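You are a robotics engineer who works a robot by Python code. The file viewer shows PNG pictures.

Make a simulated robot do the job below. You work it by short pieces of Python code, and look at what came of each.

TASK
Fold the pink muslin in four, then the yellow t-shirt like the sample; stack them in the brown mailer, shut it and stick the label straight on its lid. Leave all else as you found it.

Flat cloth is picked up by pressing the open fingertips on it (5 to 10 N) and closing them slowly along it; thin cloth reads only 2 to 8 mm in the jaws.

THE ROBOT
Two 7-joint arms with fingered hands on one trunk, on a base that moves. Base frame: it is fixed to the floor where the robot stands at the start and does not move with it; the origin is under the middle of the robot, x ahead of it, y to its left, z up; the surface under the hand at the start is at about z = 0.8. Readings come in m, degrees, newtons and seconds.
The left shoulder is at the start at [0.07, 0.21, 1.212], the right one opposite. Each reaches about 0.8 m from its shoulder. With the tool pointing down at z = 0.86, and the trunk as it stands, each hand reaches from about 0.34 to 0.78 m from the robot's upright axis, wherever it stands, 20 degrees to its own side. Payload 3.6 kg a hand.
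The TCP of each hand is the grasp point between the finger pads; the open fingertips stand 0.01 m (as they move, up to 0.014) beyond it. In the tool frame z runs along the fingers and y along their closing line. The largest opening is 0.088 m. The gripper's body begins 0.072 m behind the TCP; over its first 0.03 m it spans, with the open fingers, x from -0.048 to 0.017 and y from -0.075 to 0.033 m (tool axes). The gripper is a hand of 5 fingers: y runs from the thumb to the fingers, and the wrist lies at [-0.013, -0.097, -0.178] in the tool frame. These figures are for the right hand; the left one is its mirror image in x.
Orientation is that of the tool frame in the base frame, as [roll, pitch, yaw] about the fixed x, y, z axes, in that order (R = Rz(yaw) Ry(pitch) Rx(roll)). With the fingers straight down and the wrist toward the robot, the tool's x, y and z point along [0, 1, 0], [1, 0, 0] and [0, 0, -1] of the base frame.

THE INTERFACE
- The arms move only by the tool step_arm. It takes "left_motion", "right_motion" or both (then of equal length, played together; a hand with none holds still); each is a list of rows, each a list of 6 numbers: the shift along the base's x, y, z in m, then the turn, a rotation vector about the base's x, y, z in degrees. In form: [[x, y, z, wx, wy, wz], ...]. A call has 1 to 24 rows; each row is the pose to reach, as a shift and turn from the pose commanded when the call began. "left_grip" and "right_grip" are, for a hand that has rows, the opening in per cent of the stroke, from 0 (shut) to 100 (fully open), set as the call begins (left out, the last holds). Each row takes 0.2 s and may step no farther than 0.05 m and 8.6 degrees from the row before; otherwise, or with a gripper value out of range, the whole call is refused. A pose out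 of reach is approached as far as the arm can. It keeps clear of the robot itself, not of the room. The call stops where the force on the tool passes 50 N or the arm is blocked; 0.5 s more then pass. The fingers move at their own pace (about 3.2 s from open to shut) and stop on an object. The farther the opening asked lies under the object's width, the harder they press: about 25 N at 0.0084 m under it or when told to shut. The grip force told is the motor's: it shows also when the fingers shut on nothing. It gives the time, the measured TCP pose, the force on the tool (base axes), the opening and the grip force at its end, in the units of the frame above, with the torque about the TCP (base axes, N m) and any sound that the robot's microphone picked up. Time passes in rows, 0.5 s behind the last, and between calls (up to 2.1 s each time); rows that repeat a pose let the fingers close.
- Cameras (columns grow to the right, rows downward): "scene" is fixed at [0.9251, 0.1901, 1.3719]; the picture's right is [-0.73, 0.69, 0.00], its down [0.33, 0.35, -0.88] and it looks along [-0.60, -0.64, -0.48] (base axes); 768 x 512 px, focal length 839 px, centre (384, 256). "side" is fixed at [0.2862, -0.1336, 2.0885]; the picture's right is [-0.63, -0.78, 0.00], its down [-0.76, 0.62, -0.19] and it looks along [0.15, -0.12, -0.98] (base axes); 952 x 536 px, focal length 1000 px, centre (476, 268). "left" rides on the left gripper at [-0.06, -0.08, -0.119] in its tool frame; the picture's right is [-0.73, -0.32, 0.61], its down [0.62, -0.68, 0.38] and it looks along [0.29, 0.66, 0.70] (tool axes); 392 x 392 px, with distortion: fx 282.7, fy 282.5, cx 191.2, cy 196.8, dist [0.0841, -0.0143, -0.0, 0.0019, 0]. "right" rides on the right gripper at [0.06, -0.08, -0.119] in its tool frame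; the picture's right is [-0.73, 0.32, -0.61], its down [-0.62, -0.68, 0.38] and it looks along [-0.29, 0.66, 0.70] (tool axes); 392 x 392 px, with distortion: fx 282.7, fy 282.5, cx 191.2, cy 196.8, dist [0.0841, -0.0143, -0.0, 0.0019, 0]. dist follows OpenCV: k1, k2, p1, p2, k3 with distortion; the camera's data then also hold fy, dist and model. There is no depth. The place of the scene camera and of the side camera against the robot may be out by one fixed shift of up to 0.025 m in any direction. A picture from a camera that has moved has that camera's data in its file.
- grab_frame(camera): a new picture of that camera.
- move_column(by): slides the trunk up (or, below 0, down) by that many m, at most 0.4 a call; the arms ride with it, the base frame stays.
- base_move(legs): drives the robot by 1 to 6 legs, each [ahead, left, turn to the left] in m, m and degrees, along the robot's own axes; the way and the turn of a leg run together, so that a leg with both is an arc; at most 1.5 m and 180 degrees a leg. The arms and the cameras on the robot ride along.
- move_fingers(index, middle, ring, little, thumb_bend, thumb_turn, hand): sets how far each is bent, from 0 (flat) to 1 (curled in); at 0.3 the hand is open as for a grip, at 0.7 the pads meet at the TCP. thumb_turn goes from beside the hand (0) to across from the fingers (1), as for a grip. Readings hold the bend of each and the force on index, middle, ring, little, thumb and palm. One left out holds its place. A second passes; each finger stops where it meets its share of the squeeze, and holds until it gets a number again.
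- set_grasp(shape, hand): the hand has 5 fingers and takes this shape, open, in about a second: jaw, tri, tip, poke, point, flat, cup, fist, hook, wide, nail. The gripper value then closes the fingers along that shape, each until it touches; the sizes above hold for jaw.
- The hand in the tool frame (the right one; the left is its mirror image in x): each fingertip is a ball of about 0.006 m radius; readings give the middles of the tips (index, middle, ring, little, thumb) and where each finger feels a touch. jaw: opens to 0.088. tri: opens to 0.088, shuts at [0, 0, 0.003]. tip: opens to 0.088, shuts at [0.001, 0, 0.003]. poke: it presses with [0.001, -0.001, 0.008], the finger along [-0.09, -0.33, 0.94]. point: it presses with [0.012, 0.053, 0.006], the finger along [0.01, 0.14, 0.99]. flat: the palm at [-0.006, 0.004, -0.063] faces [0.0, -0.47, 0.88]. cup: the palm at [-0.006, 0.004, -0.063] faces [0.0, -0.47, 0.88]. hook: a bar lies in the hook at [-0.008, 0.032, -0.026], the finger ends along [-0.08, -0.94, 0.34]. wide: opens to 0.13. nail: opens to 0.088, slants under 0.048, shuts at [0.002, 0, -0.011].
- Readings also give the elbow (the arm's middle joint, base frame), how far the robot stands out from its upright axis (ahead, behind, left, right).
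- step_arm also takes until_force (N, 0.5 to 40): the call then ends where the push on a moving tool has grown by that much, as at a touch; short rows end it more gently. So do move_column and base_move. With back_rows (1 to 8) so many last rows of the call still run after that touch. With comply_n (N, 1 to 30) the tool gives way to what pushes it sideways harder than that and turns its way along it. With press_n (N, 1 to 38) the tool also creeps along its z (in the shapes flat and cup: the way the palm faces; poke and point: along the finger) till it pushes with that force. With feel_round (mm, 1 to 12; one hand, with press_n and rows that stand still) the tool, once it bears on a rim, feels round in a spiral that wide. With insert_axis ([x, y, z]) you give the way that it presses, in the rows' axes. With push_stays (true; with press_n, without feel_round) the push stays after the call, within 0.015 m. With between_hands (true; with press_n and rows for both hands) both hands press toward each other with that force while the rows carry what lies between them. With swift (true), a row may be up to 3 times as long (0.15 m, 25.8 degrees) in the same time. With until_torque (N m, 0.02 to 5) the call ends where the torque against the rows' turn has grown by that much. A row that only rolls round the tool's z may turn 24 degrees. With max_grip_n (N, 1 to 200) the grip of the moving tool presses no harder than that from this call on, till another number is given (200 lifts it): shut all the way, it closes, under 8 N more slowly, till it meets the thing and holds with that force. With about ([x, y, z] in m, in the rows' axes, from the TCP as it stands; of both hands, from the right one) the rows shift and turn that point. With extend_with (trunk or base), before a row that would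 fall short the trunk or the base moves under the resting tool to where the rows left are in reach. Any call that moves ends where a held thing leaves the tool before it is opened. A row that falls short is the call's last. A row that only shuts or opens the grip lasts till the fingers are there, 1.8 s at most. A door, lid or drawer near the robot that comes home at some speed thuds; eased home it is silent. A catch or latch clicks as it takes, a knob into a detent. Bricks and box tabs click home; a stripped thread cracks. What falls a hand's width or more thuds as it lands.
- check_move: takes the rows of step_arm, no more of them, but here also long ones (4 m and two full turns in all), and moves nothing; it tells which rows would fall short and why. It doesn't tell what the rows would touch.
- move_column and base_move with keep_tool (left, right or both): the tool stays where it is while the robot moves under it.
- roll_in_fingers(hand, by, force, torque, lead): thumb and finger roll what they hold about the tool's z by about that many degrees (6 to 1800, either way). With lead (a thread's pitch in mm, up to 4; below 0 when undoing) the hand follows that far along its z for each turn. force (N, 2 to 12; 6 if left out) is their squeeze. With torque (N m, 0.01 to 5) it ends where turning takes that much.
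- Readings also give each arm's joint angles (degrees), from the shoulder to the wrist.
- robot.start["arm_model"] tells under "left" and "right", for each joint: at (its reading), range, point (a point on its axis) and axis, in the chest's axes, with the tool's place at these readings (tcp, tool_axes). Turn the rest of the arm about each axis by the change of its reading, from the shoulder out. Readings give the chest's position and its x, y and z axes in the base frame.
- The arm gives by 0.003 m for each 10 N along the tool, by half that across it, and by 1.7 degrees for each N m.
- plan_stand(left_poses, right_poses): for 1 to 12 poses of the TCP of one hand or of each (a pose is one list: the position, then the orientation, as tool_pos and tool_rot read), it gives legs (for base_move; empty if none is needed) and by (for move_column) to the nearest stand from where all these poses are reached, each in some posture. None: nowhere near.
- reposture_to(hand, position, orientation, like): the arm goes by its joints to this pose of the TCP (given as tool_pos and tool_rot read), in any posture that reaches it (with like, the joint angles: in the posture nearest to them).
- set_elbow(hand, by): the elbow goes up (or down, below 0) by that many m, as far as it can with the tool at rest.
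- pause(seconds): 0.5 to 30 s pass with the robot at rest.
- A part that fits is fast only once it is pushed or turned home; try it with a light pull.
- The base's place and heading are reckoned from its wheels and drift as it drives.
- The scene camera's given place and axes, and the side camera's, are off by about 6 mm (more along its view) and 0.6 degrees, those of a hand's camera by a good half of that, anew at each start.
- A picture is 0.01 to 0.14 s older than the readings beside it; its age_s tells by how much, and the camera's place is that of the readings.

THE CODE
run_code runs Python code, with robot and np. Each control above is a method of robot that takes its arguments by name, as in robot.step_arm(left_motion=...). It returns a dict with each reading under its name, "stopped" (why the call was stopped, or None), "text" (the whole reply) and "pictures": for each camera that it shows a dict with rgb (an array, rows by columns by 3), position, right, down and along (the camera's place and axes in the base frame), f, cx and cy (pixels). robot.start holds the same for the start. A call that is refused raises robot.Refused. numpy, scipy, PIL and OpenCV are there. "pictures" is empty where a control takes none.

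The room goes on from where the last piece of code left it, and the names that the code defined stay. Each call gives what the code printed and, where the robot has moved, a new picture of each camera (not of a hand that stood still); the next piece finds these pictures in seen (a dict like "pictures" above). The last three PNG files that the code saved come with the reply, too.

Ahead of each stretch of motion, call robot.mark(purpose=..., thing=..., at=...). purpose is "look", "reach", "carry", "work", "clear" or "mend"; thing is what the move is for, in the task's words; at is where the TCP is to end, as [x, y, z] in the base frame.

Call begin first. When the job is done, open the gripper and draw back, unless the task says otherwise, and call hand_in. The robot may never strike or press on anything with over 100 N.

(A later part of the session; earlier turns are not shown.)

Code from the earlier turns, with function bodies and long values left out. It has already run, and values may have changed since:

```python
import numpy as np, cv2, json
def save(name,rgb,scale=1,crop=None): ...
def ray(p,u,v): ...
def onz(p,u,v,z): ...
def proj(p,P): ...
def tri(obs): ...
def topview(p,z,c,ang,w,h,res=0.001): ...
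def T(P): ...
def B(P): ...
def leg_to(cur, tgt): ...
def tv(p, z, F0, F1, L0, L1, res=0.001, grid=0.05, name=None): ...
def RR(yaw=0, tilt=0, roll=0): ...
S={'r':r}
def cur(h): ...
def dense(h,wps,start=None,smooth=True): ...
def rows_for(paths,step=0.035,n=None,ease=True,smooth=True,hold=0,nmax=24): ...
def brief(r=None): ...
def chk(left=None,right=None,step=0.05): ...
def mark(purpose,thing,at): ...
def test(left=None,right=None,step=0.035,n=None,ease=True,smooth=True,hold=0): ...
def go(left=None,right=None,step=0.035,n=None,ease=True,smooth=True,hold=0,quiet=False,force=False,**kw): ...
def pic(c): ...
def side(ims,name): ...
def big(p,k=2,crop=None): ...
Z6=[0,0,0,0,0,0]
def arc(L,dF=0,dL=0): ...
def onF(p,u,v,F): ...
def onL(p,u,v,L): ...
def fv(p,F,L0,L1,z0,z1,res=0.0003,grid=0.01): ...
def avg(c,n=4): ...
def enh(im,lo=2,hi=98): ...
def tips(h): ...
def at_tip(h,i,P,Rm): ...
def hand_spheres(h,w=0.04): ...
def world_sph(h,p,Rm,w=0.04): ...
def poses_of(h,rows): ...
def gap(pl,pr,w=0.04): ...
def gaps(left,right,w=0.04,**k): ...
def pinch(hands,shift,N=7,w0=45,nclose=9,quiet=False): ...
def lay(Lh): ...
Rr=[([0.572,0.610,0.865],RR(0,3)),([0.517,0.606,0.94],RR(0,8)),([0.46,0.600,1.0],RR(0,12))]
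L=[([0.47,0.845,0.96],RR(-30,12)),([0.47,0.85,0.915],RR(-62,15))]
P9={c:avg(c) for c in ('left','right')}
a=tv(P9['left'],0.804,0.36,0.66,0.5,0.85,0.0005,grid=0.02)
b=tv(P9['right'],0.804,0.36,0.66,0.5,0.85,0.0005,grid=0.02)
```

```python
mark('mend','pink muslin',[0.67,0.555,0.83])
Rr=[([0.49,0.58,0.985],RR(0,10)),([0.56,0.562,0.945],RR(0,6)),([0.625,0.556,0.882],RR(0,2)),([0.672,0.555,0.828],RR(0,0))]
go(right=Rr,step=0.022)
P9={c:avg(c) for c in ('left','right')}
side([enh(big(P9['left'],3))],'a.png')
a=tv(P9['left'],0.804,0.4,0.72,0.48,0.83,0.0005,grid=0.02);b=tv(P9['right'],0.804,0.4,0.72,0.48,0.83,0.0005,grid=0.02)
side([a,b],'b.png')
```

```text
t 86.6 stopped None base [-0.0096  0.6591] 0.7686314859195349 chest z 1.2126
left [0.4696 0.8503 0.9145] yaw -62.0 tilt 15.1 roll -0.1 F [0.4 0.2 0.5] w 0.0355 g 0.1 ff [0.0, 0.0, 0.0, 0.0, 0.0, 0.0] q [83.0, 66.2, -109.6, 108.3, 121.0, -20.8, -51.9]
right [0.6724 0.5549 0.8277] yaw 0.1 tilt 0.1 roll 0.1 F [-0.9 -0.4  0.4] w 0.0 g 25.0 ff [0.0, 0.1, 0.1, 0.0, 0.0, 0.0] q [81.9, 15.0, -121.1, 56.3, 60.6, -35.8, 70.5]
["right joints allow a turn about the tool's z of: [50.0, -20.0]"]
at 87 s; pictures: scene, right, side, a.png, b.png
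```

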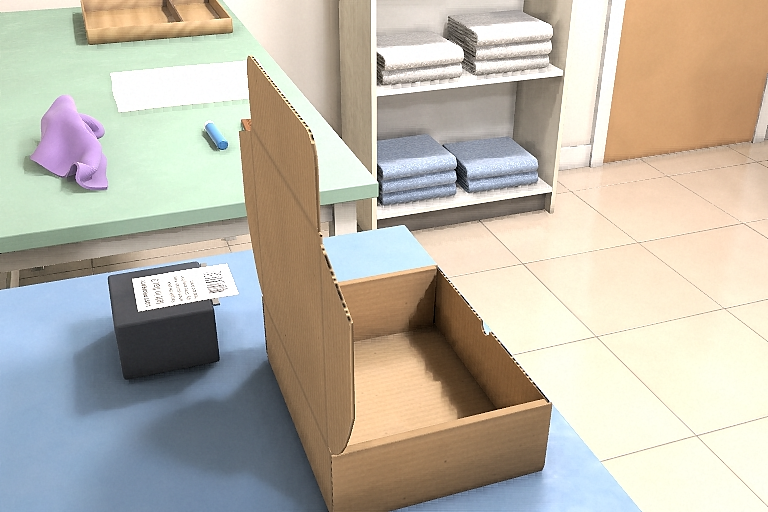

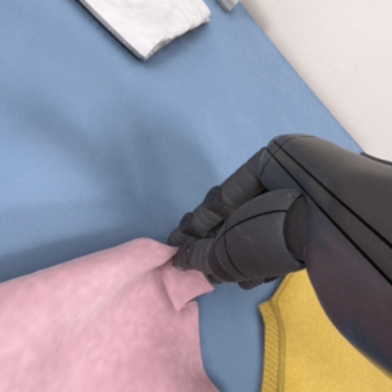

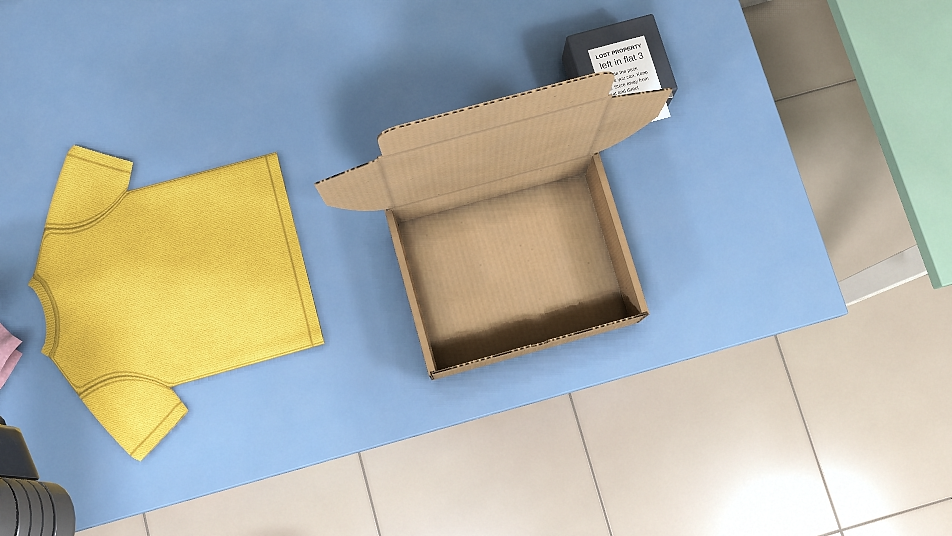

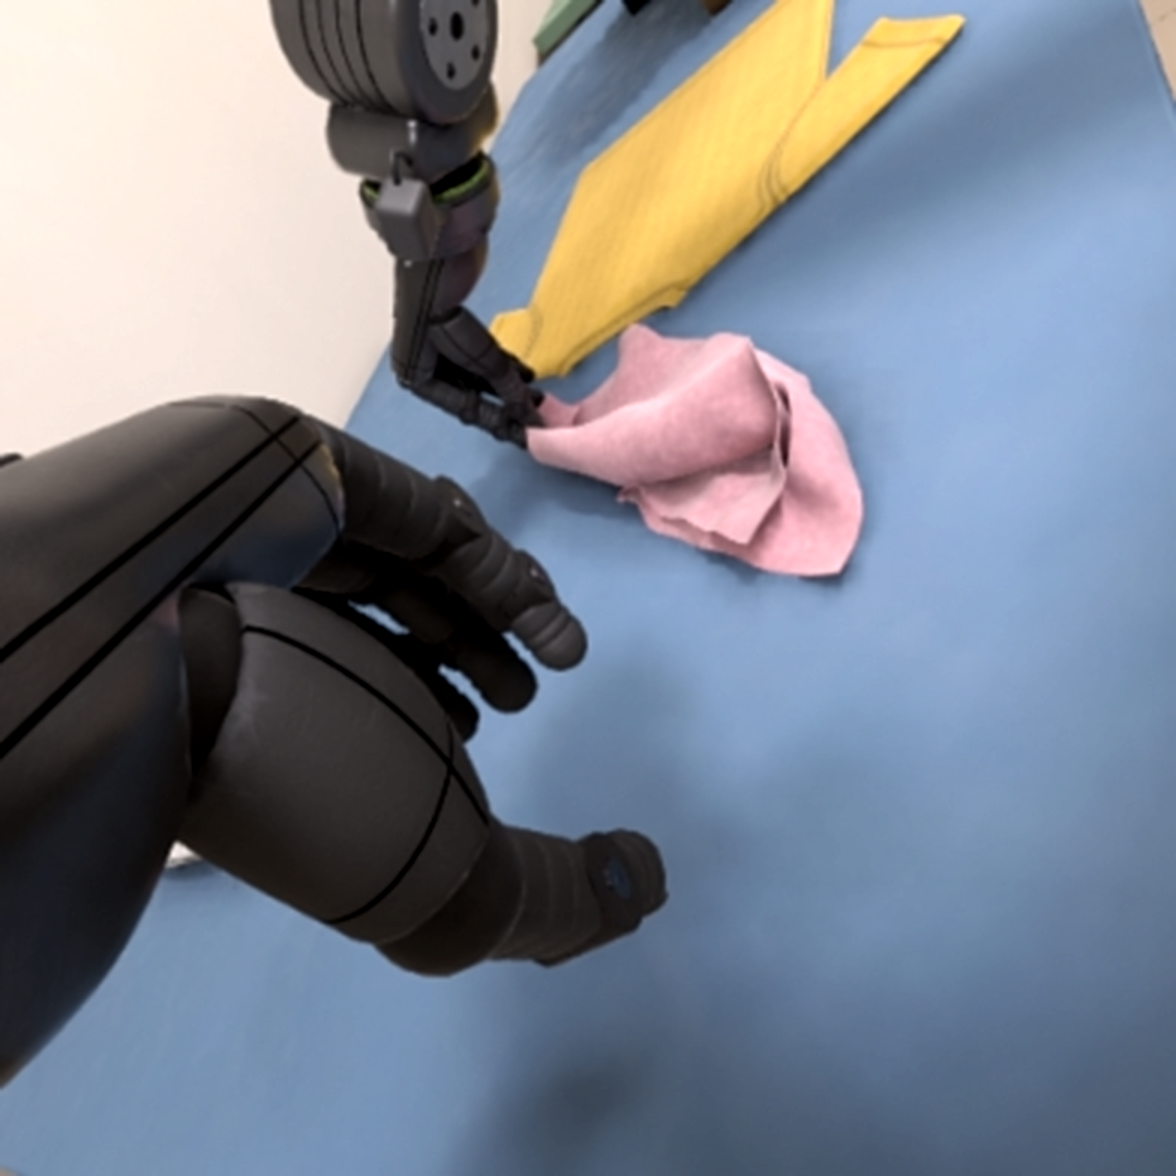

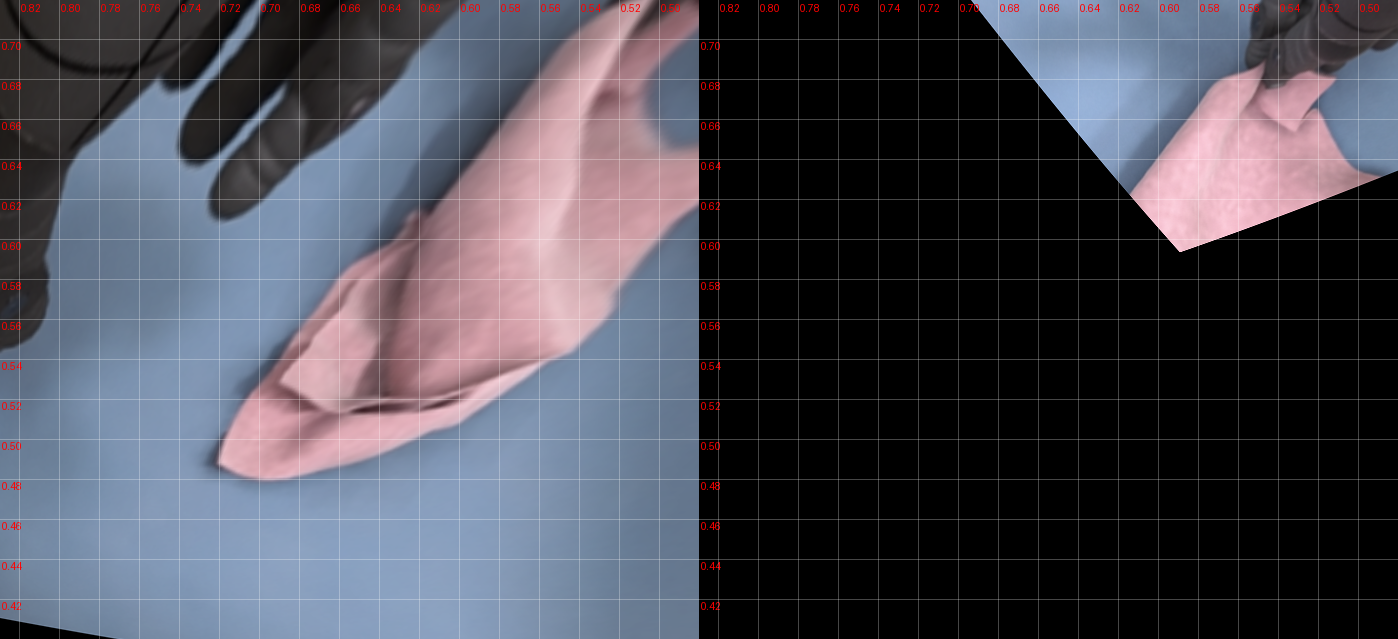

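```python
pr=cur('right')[0]
go(right=[(pr+[0.004,0,0.004],RR())],n=4,right_grip=28,quiet=True)
go(right=[(pr+[0.0,-0.01,0.05],RR()),([0.60,0.52,0.91],RR(10,0)),([0.535,0.51,0.905],RR(20,0))],step=0.045)
P9={c:avg(c) for c in ('left','right','side')}
side([enh(big(P9['right'],3)),enh(big(P9['side'],6,(0,290,70,430)))],'a.png')
a=tv(P9['left'],0.806,0.42,0.72,0.45,0.78,0.0005,grid=0.02);b=tv(P9['right'],0.806,0.42,0.72,0.45,0.78,0.0005,grid=0.02)
side([a,b],'b.png')
```

```text
t 90.3 stopped None base [-0.0096  0.6591] 0.7686314859195349 chest z 1.215
left [0.4697 0.8498 0.9144] yaw -62.0 tilt 15.0 roll -0.1 F [0.2 0.4 0.4] w 0.0355 g 0.0 ff [0.0, 0.0, 0.0, 0.0, 0.0, 0.0] q [82.4, 66.0, -109.4, 107.9, 121.4, -20.7, -52.5]
right [0.534  0.5095 0.9059] yaw 19.7 tilt -0.4 roll 0.1 F [-0.4 -1.1  0. ] w 0.0259 g 0.2 ff [0.1, 0.0, 0.0, 0.0, 0.1, 0.1] q [98.5, 44.5, -125.7, 107.2, 46.3, -38.4, 70.4]
["right joints allow a turn about the tool's z of: [120.0, -20.0]"]
at 90 s; pictures: scene, right, side, a.png, b.png
```

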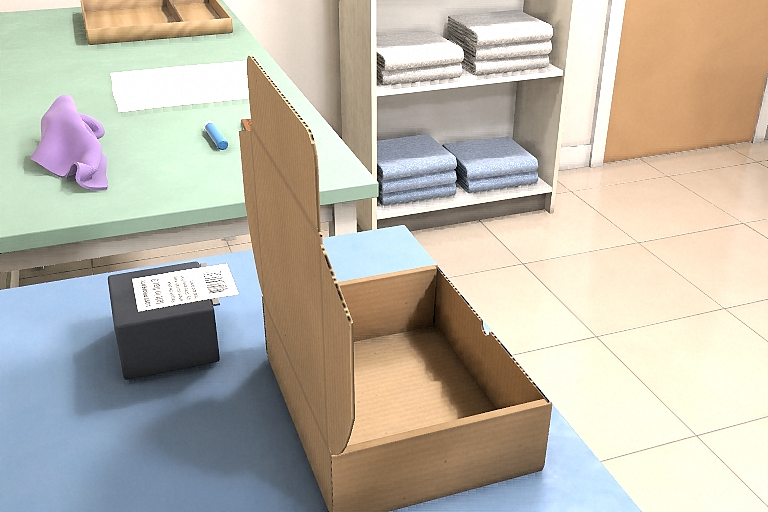

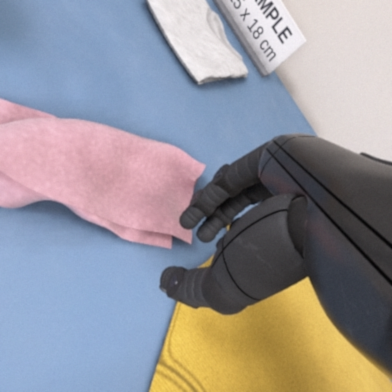

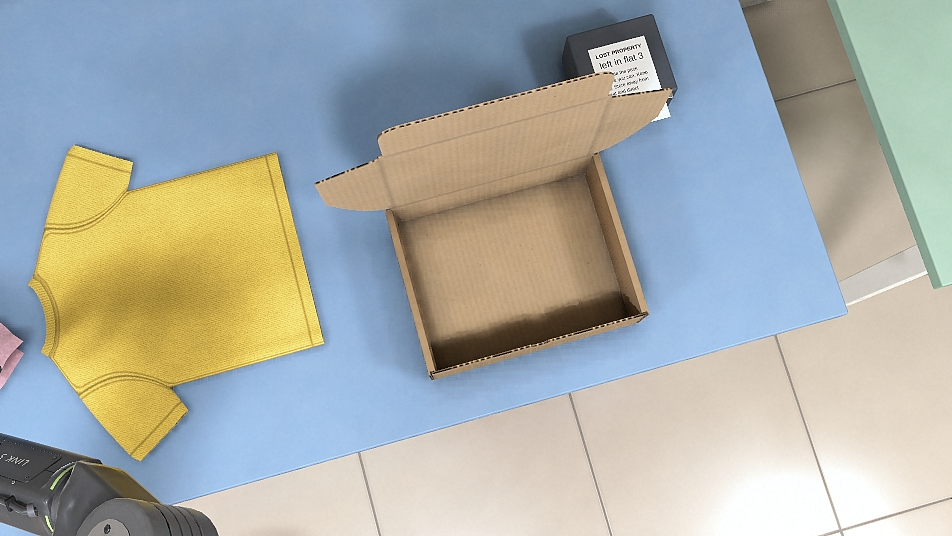

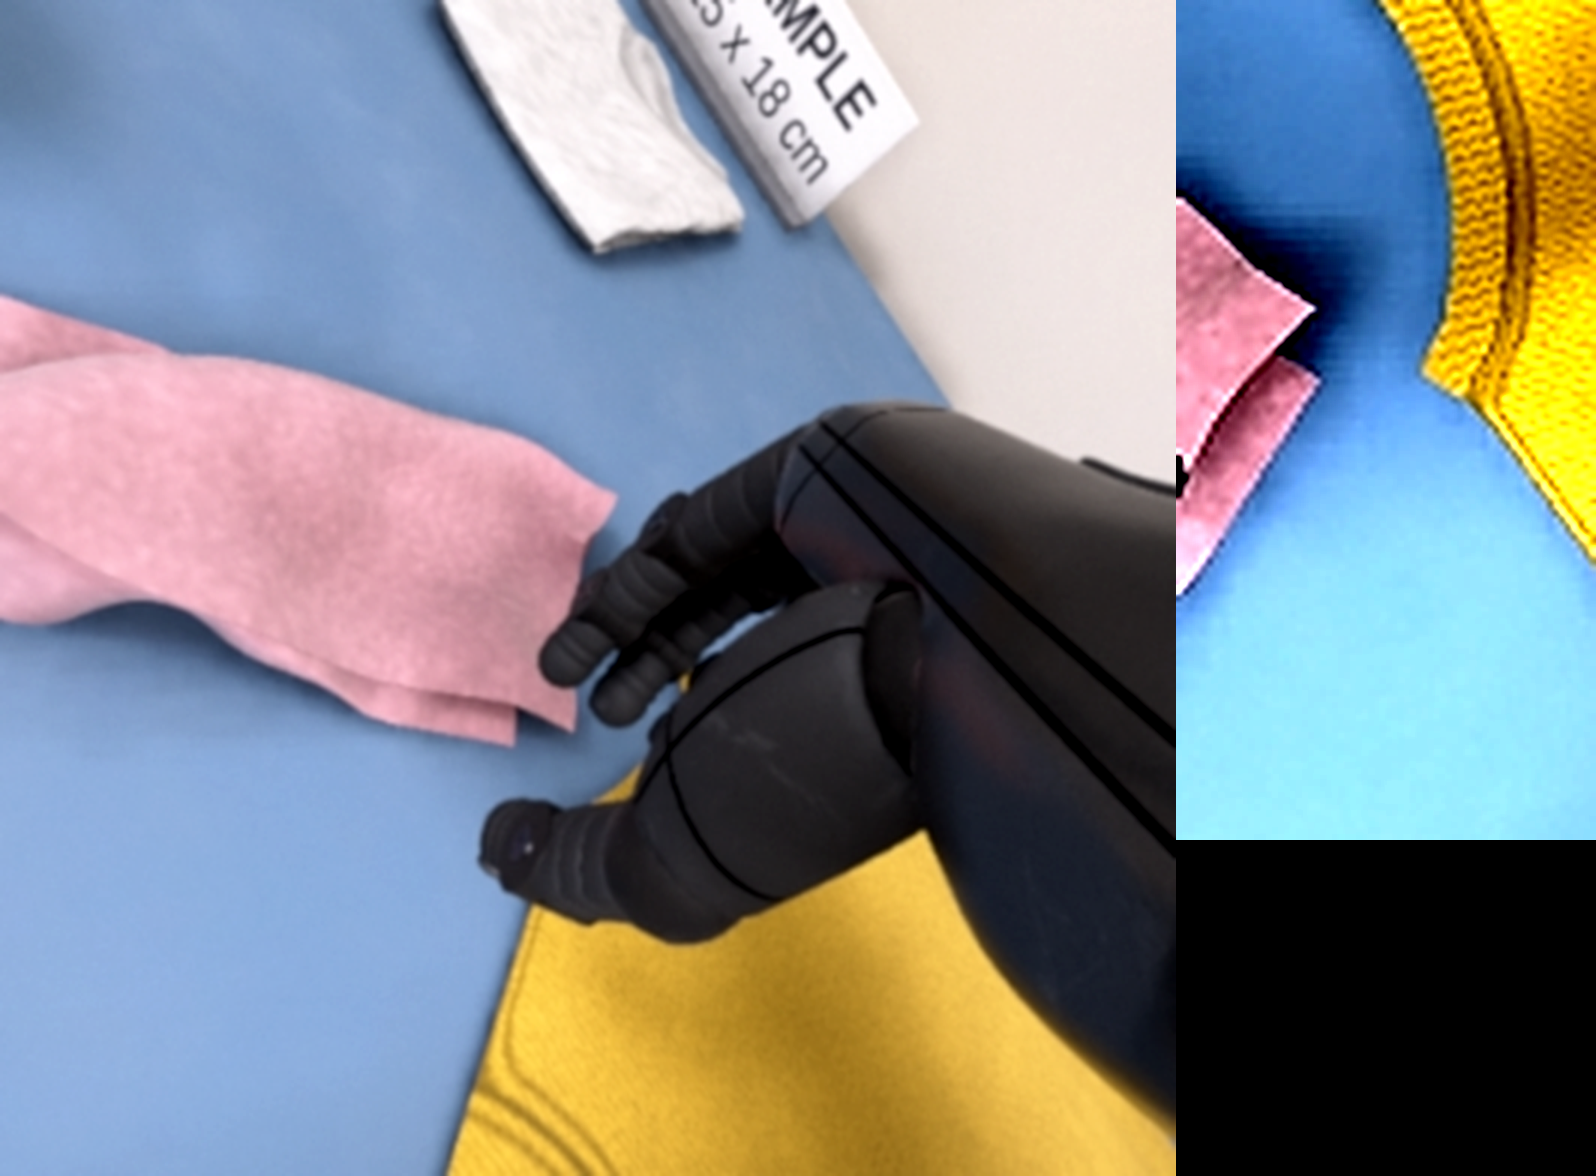

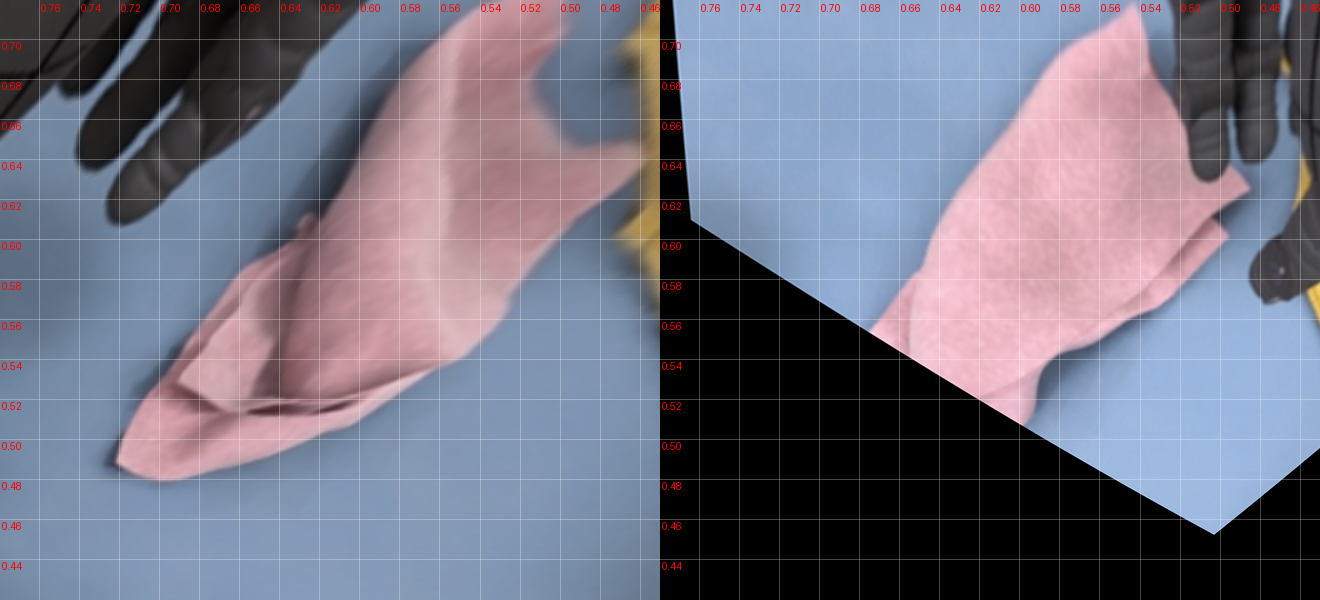

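```python
side([enh(big(P9['left'],6,(165,90,300,205))),enh(big(P9['right'],6,(90,150,215,265)))],'a.png')
X,e=tri([(P9['left'],211,108),(P9['right'],191.3,243.5)]);print('TR',T(X),e)
print('LR',T(onz(P9['right'],171.3,248.3,0.803)))
print('LL',[T(onz(P9['left'],280,191.5,z)) for z in (0.803,0.808,0.813)])
print(T(P9['left']['position']),T(P9['right']['position']))
for n,uv in (('TR',(22,341.5)),('LR',(23,353.5)),('neck',(41,352))): print(n,T(onz(P9['side'],*uv,0.803)),T(onz(P9['side'],*uv,0.82)))
```

```text
TR [0.6197 0.4873 0.8168] [np.float64(0.0017128917479516002), np.float64(0.0017128917479512517)]
LR [0.6049 0.4946 0.803 ]
LL [array([0.488 , 0.7219, 0.803 ]), array([0.4851, 0.7266, 0.808 ]), array([0.4822, 0.7314, 0.813 ])]
[0.3669 0.9182 1.0095] [0.4403 0.5393 1.0274]
TR [0.6174 0.5149 0.803 ] [0.6134 0.5079 0.82  ]
LR [0.6017 0.5165 0.803 ] [0.598  0.5096 0.82  ]
neck [0.5974 0.4938 0.803 ] [0.5937 0.4872 0.82  ]
at 90 s; pictures: a.png
```

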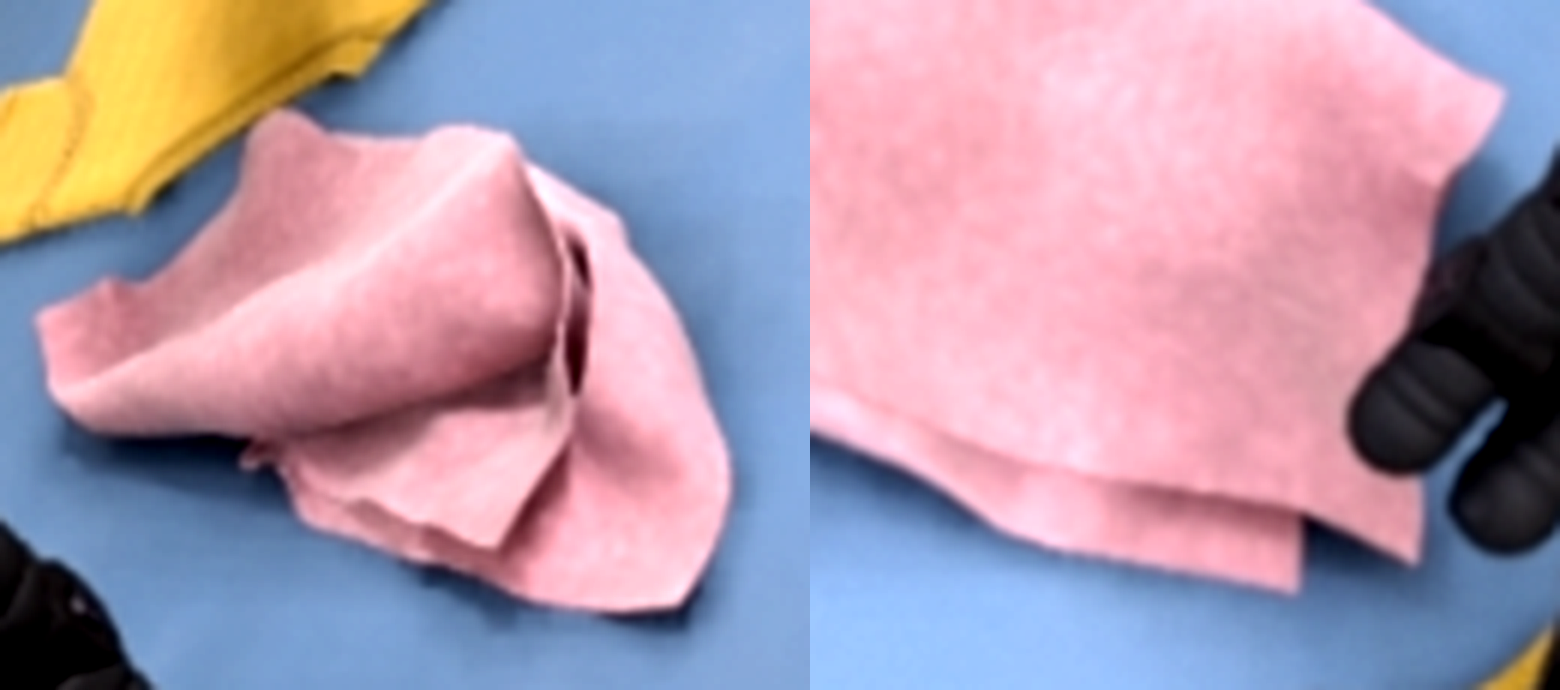

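```python
L=[([0.475,0.78,0.885],RR(-55,5)),([0.478,0.725,0.848],RR(-48,0))]
Rr=[([0.56,0.503,0.875],RR(35,8)),([0.578,0.498,0.842],RR(45,15))]
print(gaps(L,Rr,step=0.04))
go(left=L,right=Rr,step=0.04,left_grip=23,right_grip=23)
PA={c:avg(c) for c in ('left','right')}
side([enh(big(PA['left'])),enh(big(PA['right']))],'a.png')
a=tv(PA['left'],0.805,0.44,0.6,0.62,0.8,0.0003,grid=0.02);b=tv(PA['right'],0.804,0.52,0.68,0.44,0.62,0.0003,grid=0.02)
side([a,b],'b.png')
```

```text
[0.265, 0.255, 0.239, 0.217, 0.196, 0.185]
t 92.6 stopped None base [-0.0096  0.6591] 0.7686314859195349 chest z 1.2122
left [0.4781 0.725  0.8486] yaw -48.1 tilt 0.2 roll 0.3 F [-0.3 -0.3  0.2] w 0.0208 g 0.0 ff [0.0, 0.0, 0.0, 0.1, 0.0, 0.1] q [78.2, 39.0, -109.8, 105.4, 47.4, -34.4, 39.6]
right [0.5786 0.4984 0.8407] yaw 44.9 tilt 15.1 roll 0.1 F [-0.7  0.   1.4] w 0.0195 g 0.1 ff [0.0, 0.0, 0.0, 0.0, 0.1, 0.0] q [84.0, 44.4, -124.3, 85.1, 31.4, 1.5, 56.0]
["left joints allow a turn about the tool's z of: [10.0, -160.0]", "right joints allow a turn about the tool's z of: [90.0, -90.0]"]
at 93 s; pictures: scene, right, left, side, a.png, b.png
```

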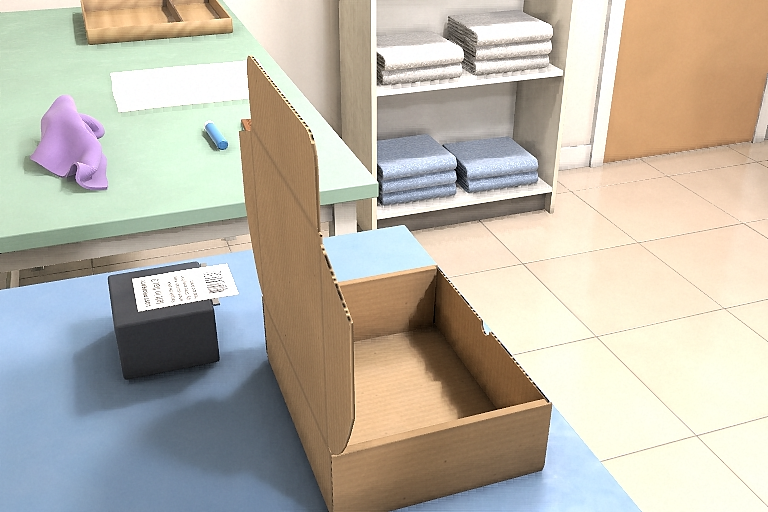

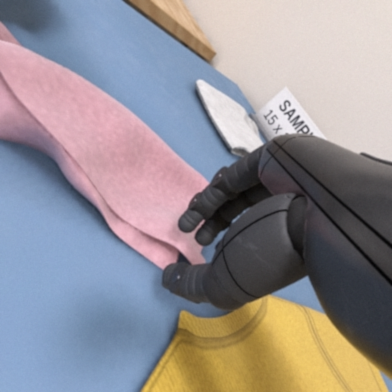

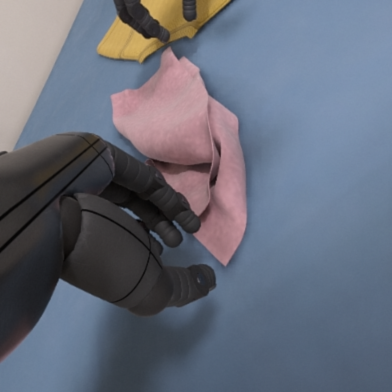

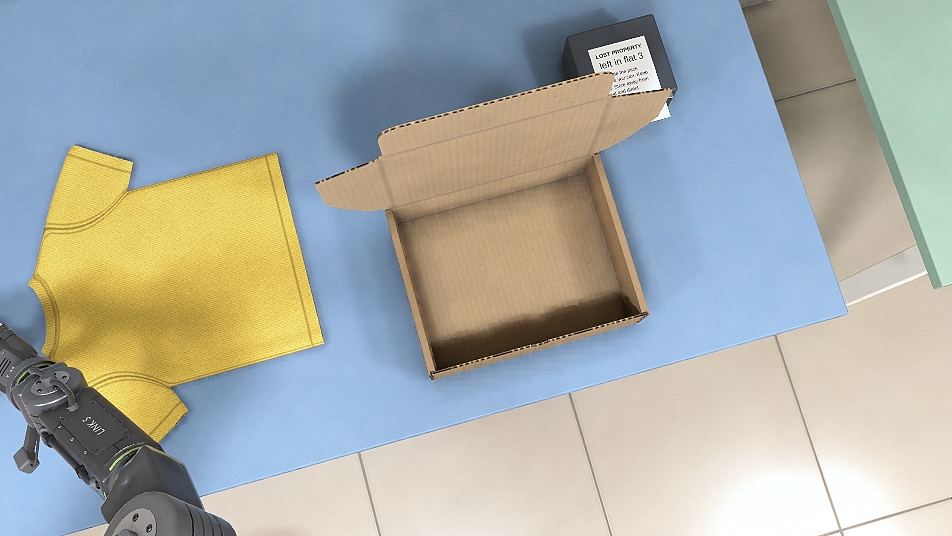

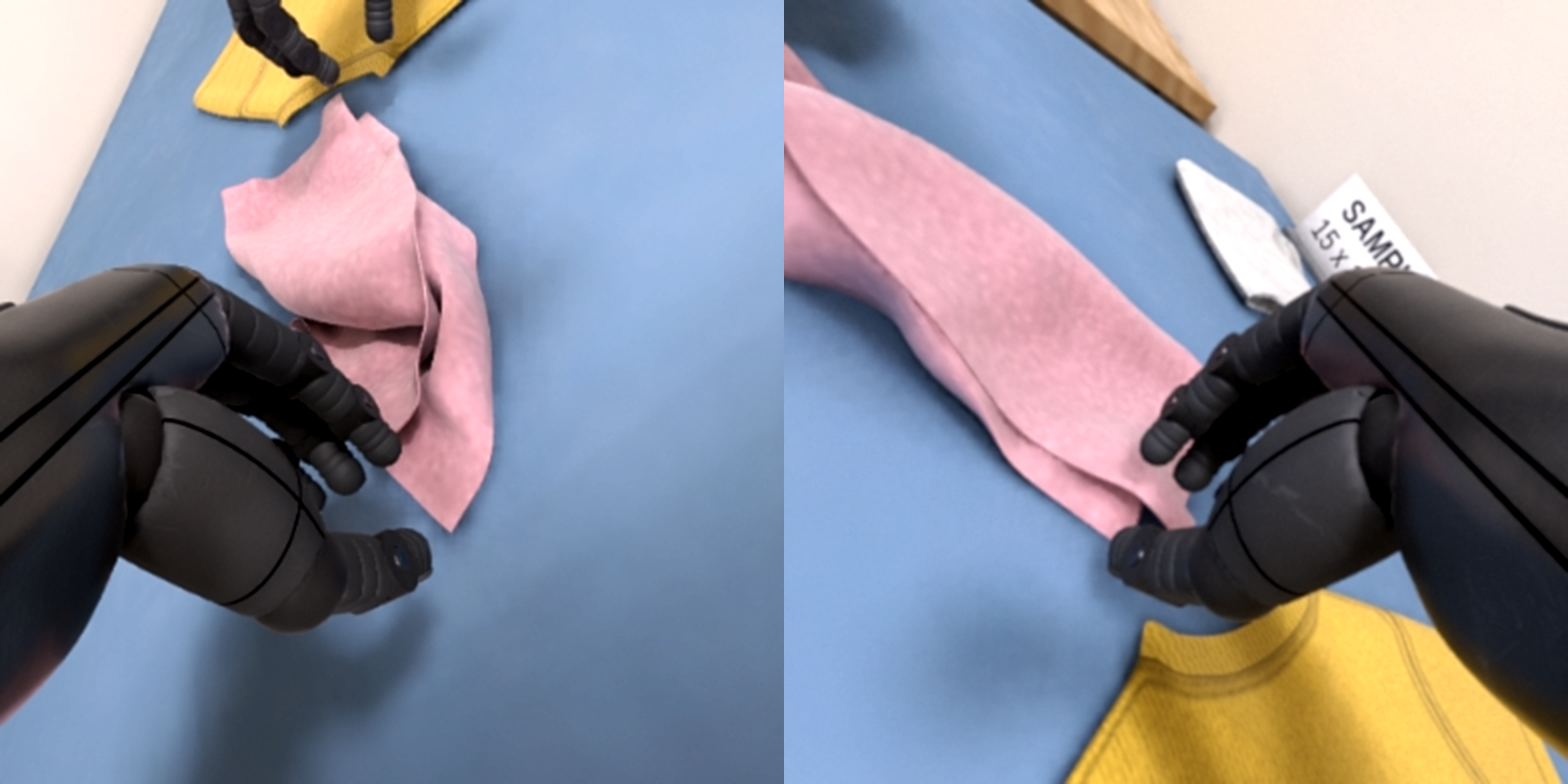

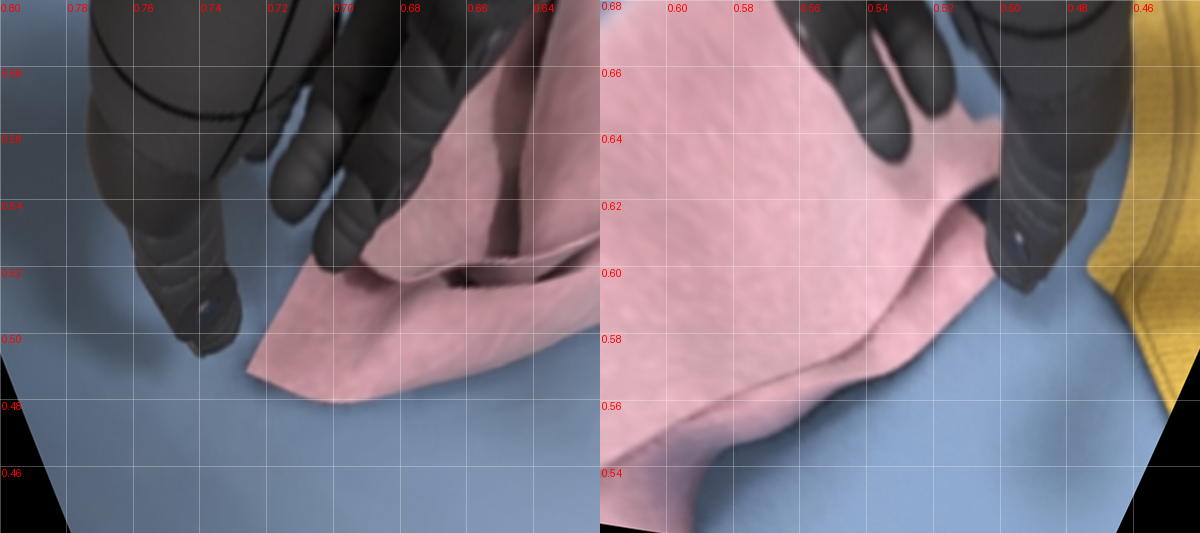

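```python
Rl=RR(-66,0,5);Rr0=RR(45,0,-14)
pL=at_tip('left',0,[0.4945,0.695,0.809],Rl); pR=at_tip('right',0,[0.6000,0.5115,0.809],Rr0)
L=[(pL[0]+[-0.003,0.003,0.015],Rl),pL]; Rr=[(pR[0]+[-0.005,-0.005,0.012],Rr0),pR]
go(left=L,right=Rr,step=0.02)
print(tips('left'),tips('right'))
PA={c:avg(c) for c in ('left','right')}
side([enh(big(PA['left'],4,(130,150,300,330))),enh(big(PA['right'],4,(90,150,260,330)))],'a.png')
```

```text
t 94.9 stopped None base [-0.0096  0.6591] 0.7686314859195349 chest z 1.2119
left [0.4928 0.7112 0.8119] yaw -66.1 tilt -0.2 roll 4.8 F [ 0.2 -0.5  1. ] w 0.0208 g 0.0 ff [0.1, 0.1, 0.1, 0.1, 0.0, 0.1] q [82.0, 30.4, -120.6, 93.5, 64.7, -19.9, 11.9]
right [0.5913 0.4976 0.8142] yaw 45.4 tilt 0.1 roll -14.1 F [ 0.  -0.8  1. ] w 0.0195 g 0.1 ff [0.0, 0.1, 0.0, 0.1, 0.0, 0.1] q [89.5, 32.5, -133.5, 83.3, 39.0, -16.5, 50.1]
["left joints allow a turn about the tool's z of: [0.0, -70.0]", "right joints allow a turn about the tool's z of: [140.0, -10.0]"]
[[0.495  0.695  0.8086]
 [0.5073 0.7002 0.8099]
 [0.5195 0.706  0.8139]
 [0.5325 0.7089 0.8247]
 [0.486  0.7274 0.8095]] [[0.6001 0.5119 0.8097]
 [0.6093 0.5024 0.8138]
 [0.6182 0.4936 0.8202]
 [0.6276 0.4885 0.8327]
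 [0.5804 0.4849 0.8118]]
at 95 s; pictures: scene, right, left, side, a.png
```

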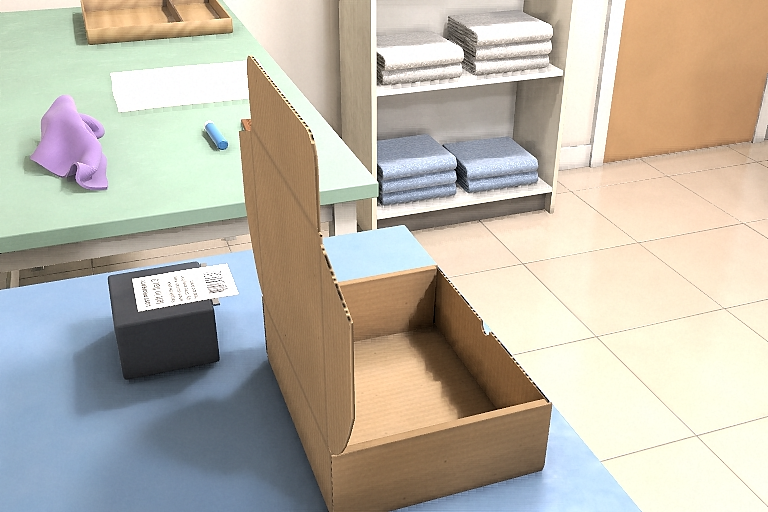

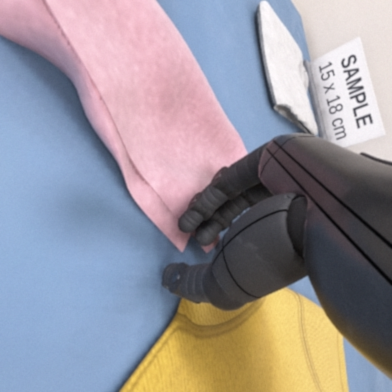

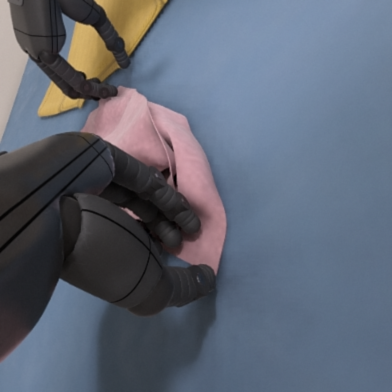

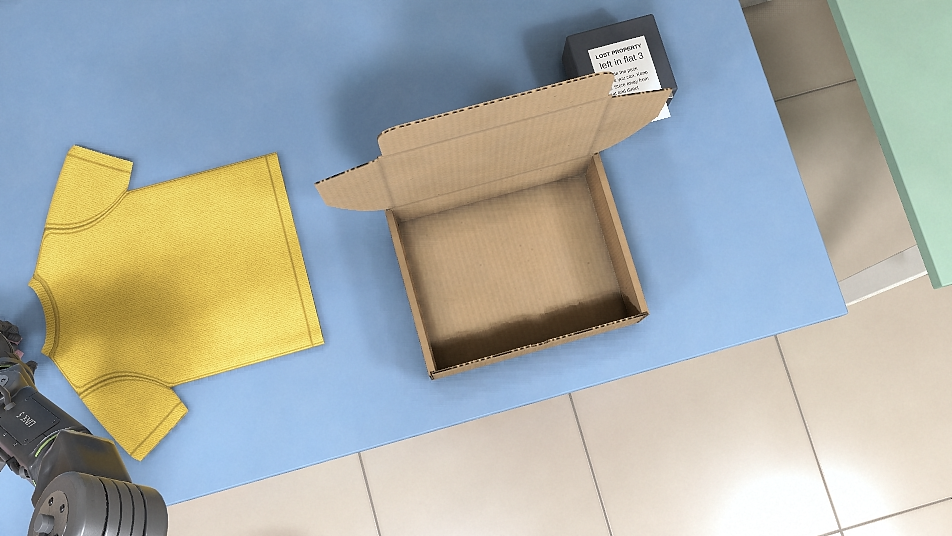

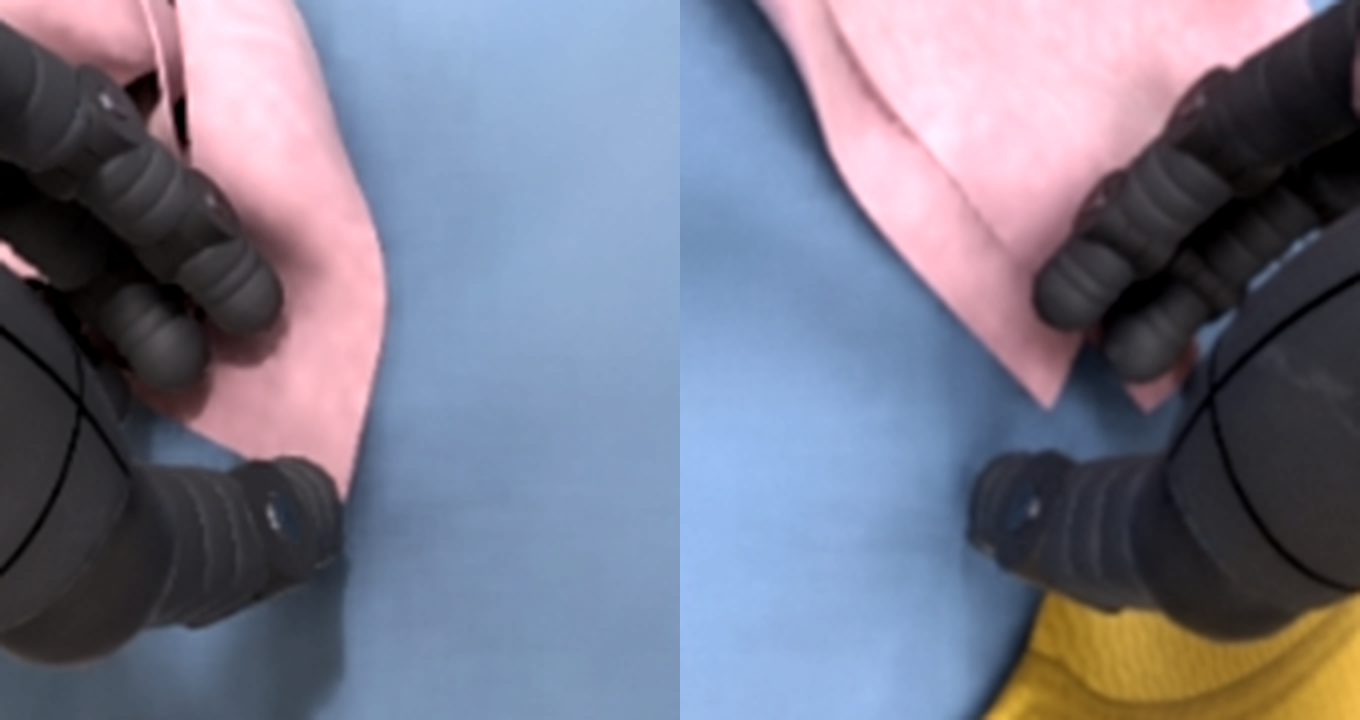

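```python
def pinch(hands,shift,N=7,nclose=9,quiet=False,grip=None):
    S['r']=robot.step_arm(**{h+'_motion':[Z6]*3 for h in hands},press_n=N)
    if not quiet: brief()
    k=max(1,nclose-2)
    kw={h+'_motion':[list(B(np.array(shift[h] if isinstance(shift,dict) else shift,float)*min(1,(i+1)/k)))+[0,0,0] for i in range(nclose)] for h in hands}
    if grip: kw['max_grip_n']=grip
    S['r']=robot.step_arm(**kw,**{h+'_grip':0 for h in hands},press_n=N); brief()
pinch(('left','right'),{'left':[0.001,-0.002,0],'right':[-0.002,-0.002,0]},N=6,nclose=6,grip=14)
PB={c:avg(c,2) for c in ('left','right')}
side([enh(big(PB['left'],4,(130,150,300,330))),enh(big(PB['right'],4,(90,150,260,330)))],'b.png')
pl,Rl=cur('left');pr,Rr0=cur('right')
go(left=[(pl+[-0.005,0.003,0.03],Rl)],right=[(pr+[-0.012,-0.003,0.03],Rr0)],n=5)
PA={c:avg(c,2) for c in ('left','right')}
side([enh(big(PA['left'])),enh(big(PA['right']))],'a.png')
```

```text
t 95.8 stopped None base [-0.0096  0.6591] 0.7686314859195349 chest z 1.212
left [0.4925 0.7117 0.8109] yaw -66.0 tilt 0.0 roll 4.8 F [-0.2  0.   3.4] w 0.0211 g 0.1 ff [0.0, 0.0, 0.1, 0.0, 0.1, 0.0] q [81.7, 30.4, -120.6, 93.2, 64.7, -19.6, 11.8]
right [0.5913 0.4973 0.8122] yaw 45.4 tilt 0.3 roll -14.1 F [-0.3 -0.1  4.2] w 0.0198 g 0.2 ff [0.1, 0.0, 0.0, 0.0, 0.1, 0.0] q [88.8, 32.5, -133.1, 82.7, 38.6, -16.2, 50.2]
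["left joints allow a turn about the tool's z of: [0.0, -70.0]", "right joints allow a turn about the tool's z of: [140.0, -10.0]"]
t 102.0 stopped None base [-0.0095  0.6591] 0.7686314859195349 chest z 1.2119
left [0.4932 0.7103 0.8097] yaw -66.0 tilt -0.2 roll 4.9 F [-0.2  0.4  5.8] w 0.0 g 14.3 ff [0.1, 0.0, 0.0, 0.0, 0.1, 0.1] q [81.5, 30.0, -120.4, 92.8, 64.7, -19.8, 11.7]
right [0.5901 0.4954 0.8119] yaw 45.4 tilt 0.2 roll -14.1 F [0.5 0.  4.4] w 0.0 g 13.9 ff [0.0, 0.0, 0.1, 0.0, 0.1, 0.0] q [88.8, 32.9, -133.1, 82.9, 38.4, -16.2, 50.0]
["left joints allow a turn about the tool's z of: [0.0, -70.0]", "right joints allow a turn about the tool's z of: [140.0, -10.0]"]
t 104.5 stopped None base [-0.0096  0.6591] 0.7686314859195349 chest z 1.2109
left [0.489  0.713  0.8376] yaw -66.0 tilt -0.2 roll 4.8 F [ 0.9 -0.9  0.2] w 0.0 g 3.0 ff [0.0, 0.1, 0.1, 0.0, 0.1, 0.1] q [85.1, 32.6, -119.8, 98.0, 65.5, -22.5, 12.6]
right [0.5778 0.4921 0.84  ] yaw 45.4 tilt 0.1 roll -14.1 F [ 0.1 -0.3  0. ] w 0.0 g 3.1 ff [0.1, 0.1, 0.0, 0.0, 0.0, 0.1] q [89.9, 39.1, -127.1, 90.6, 44.3, -22.3, 40.0]
["left joints allow a turn about the tool's z of: [0.0, -70.0]", "right joints allow a turn about the tool's z of: [70.0, -10.0]"]
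at 105 s; pictures: scene, right, left, side, b.png, a.png
```

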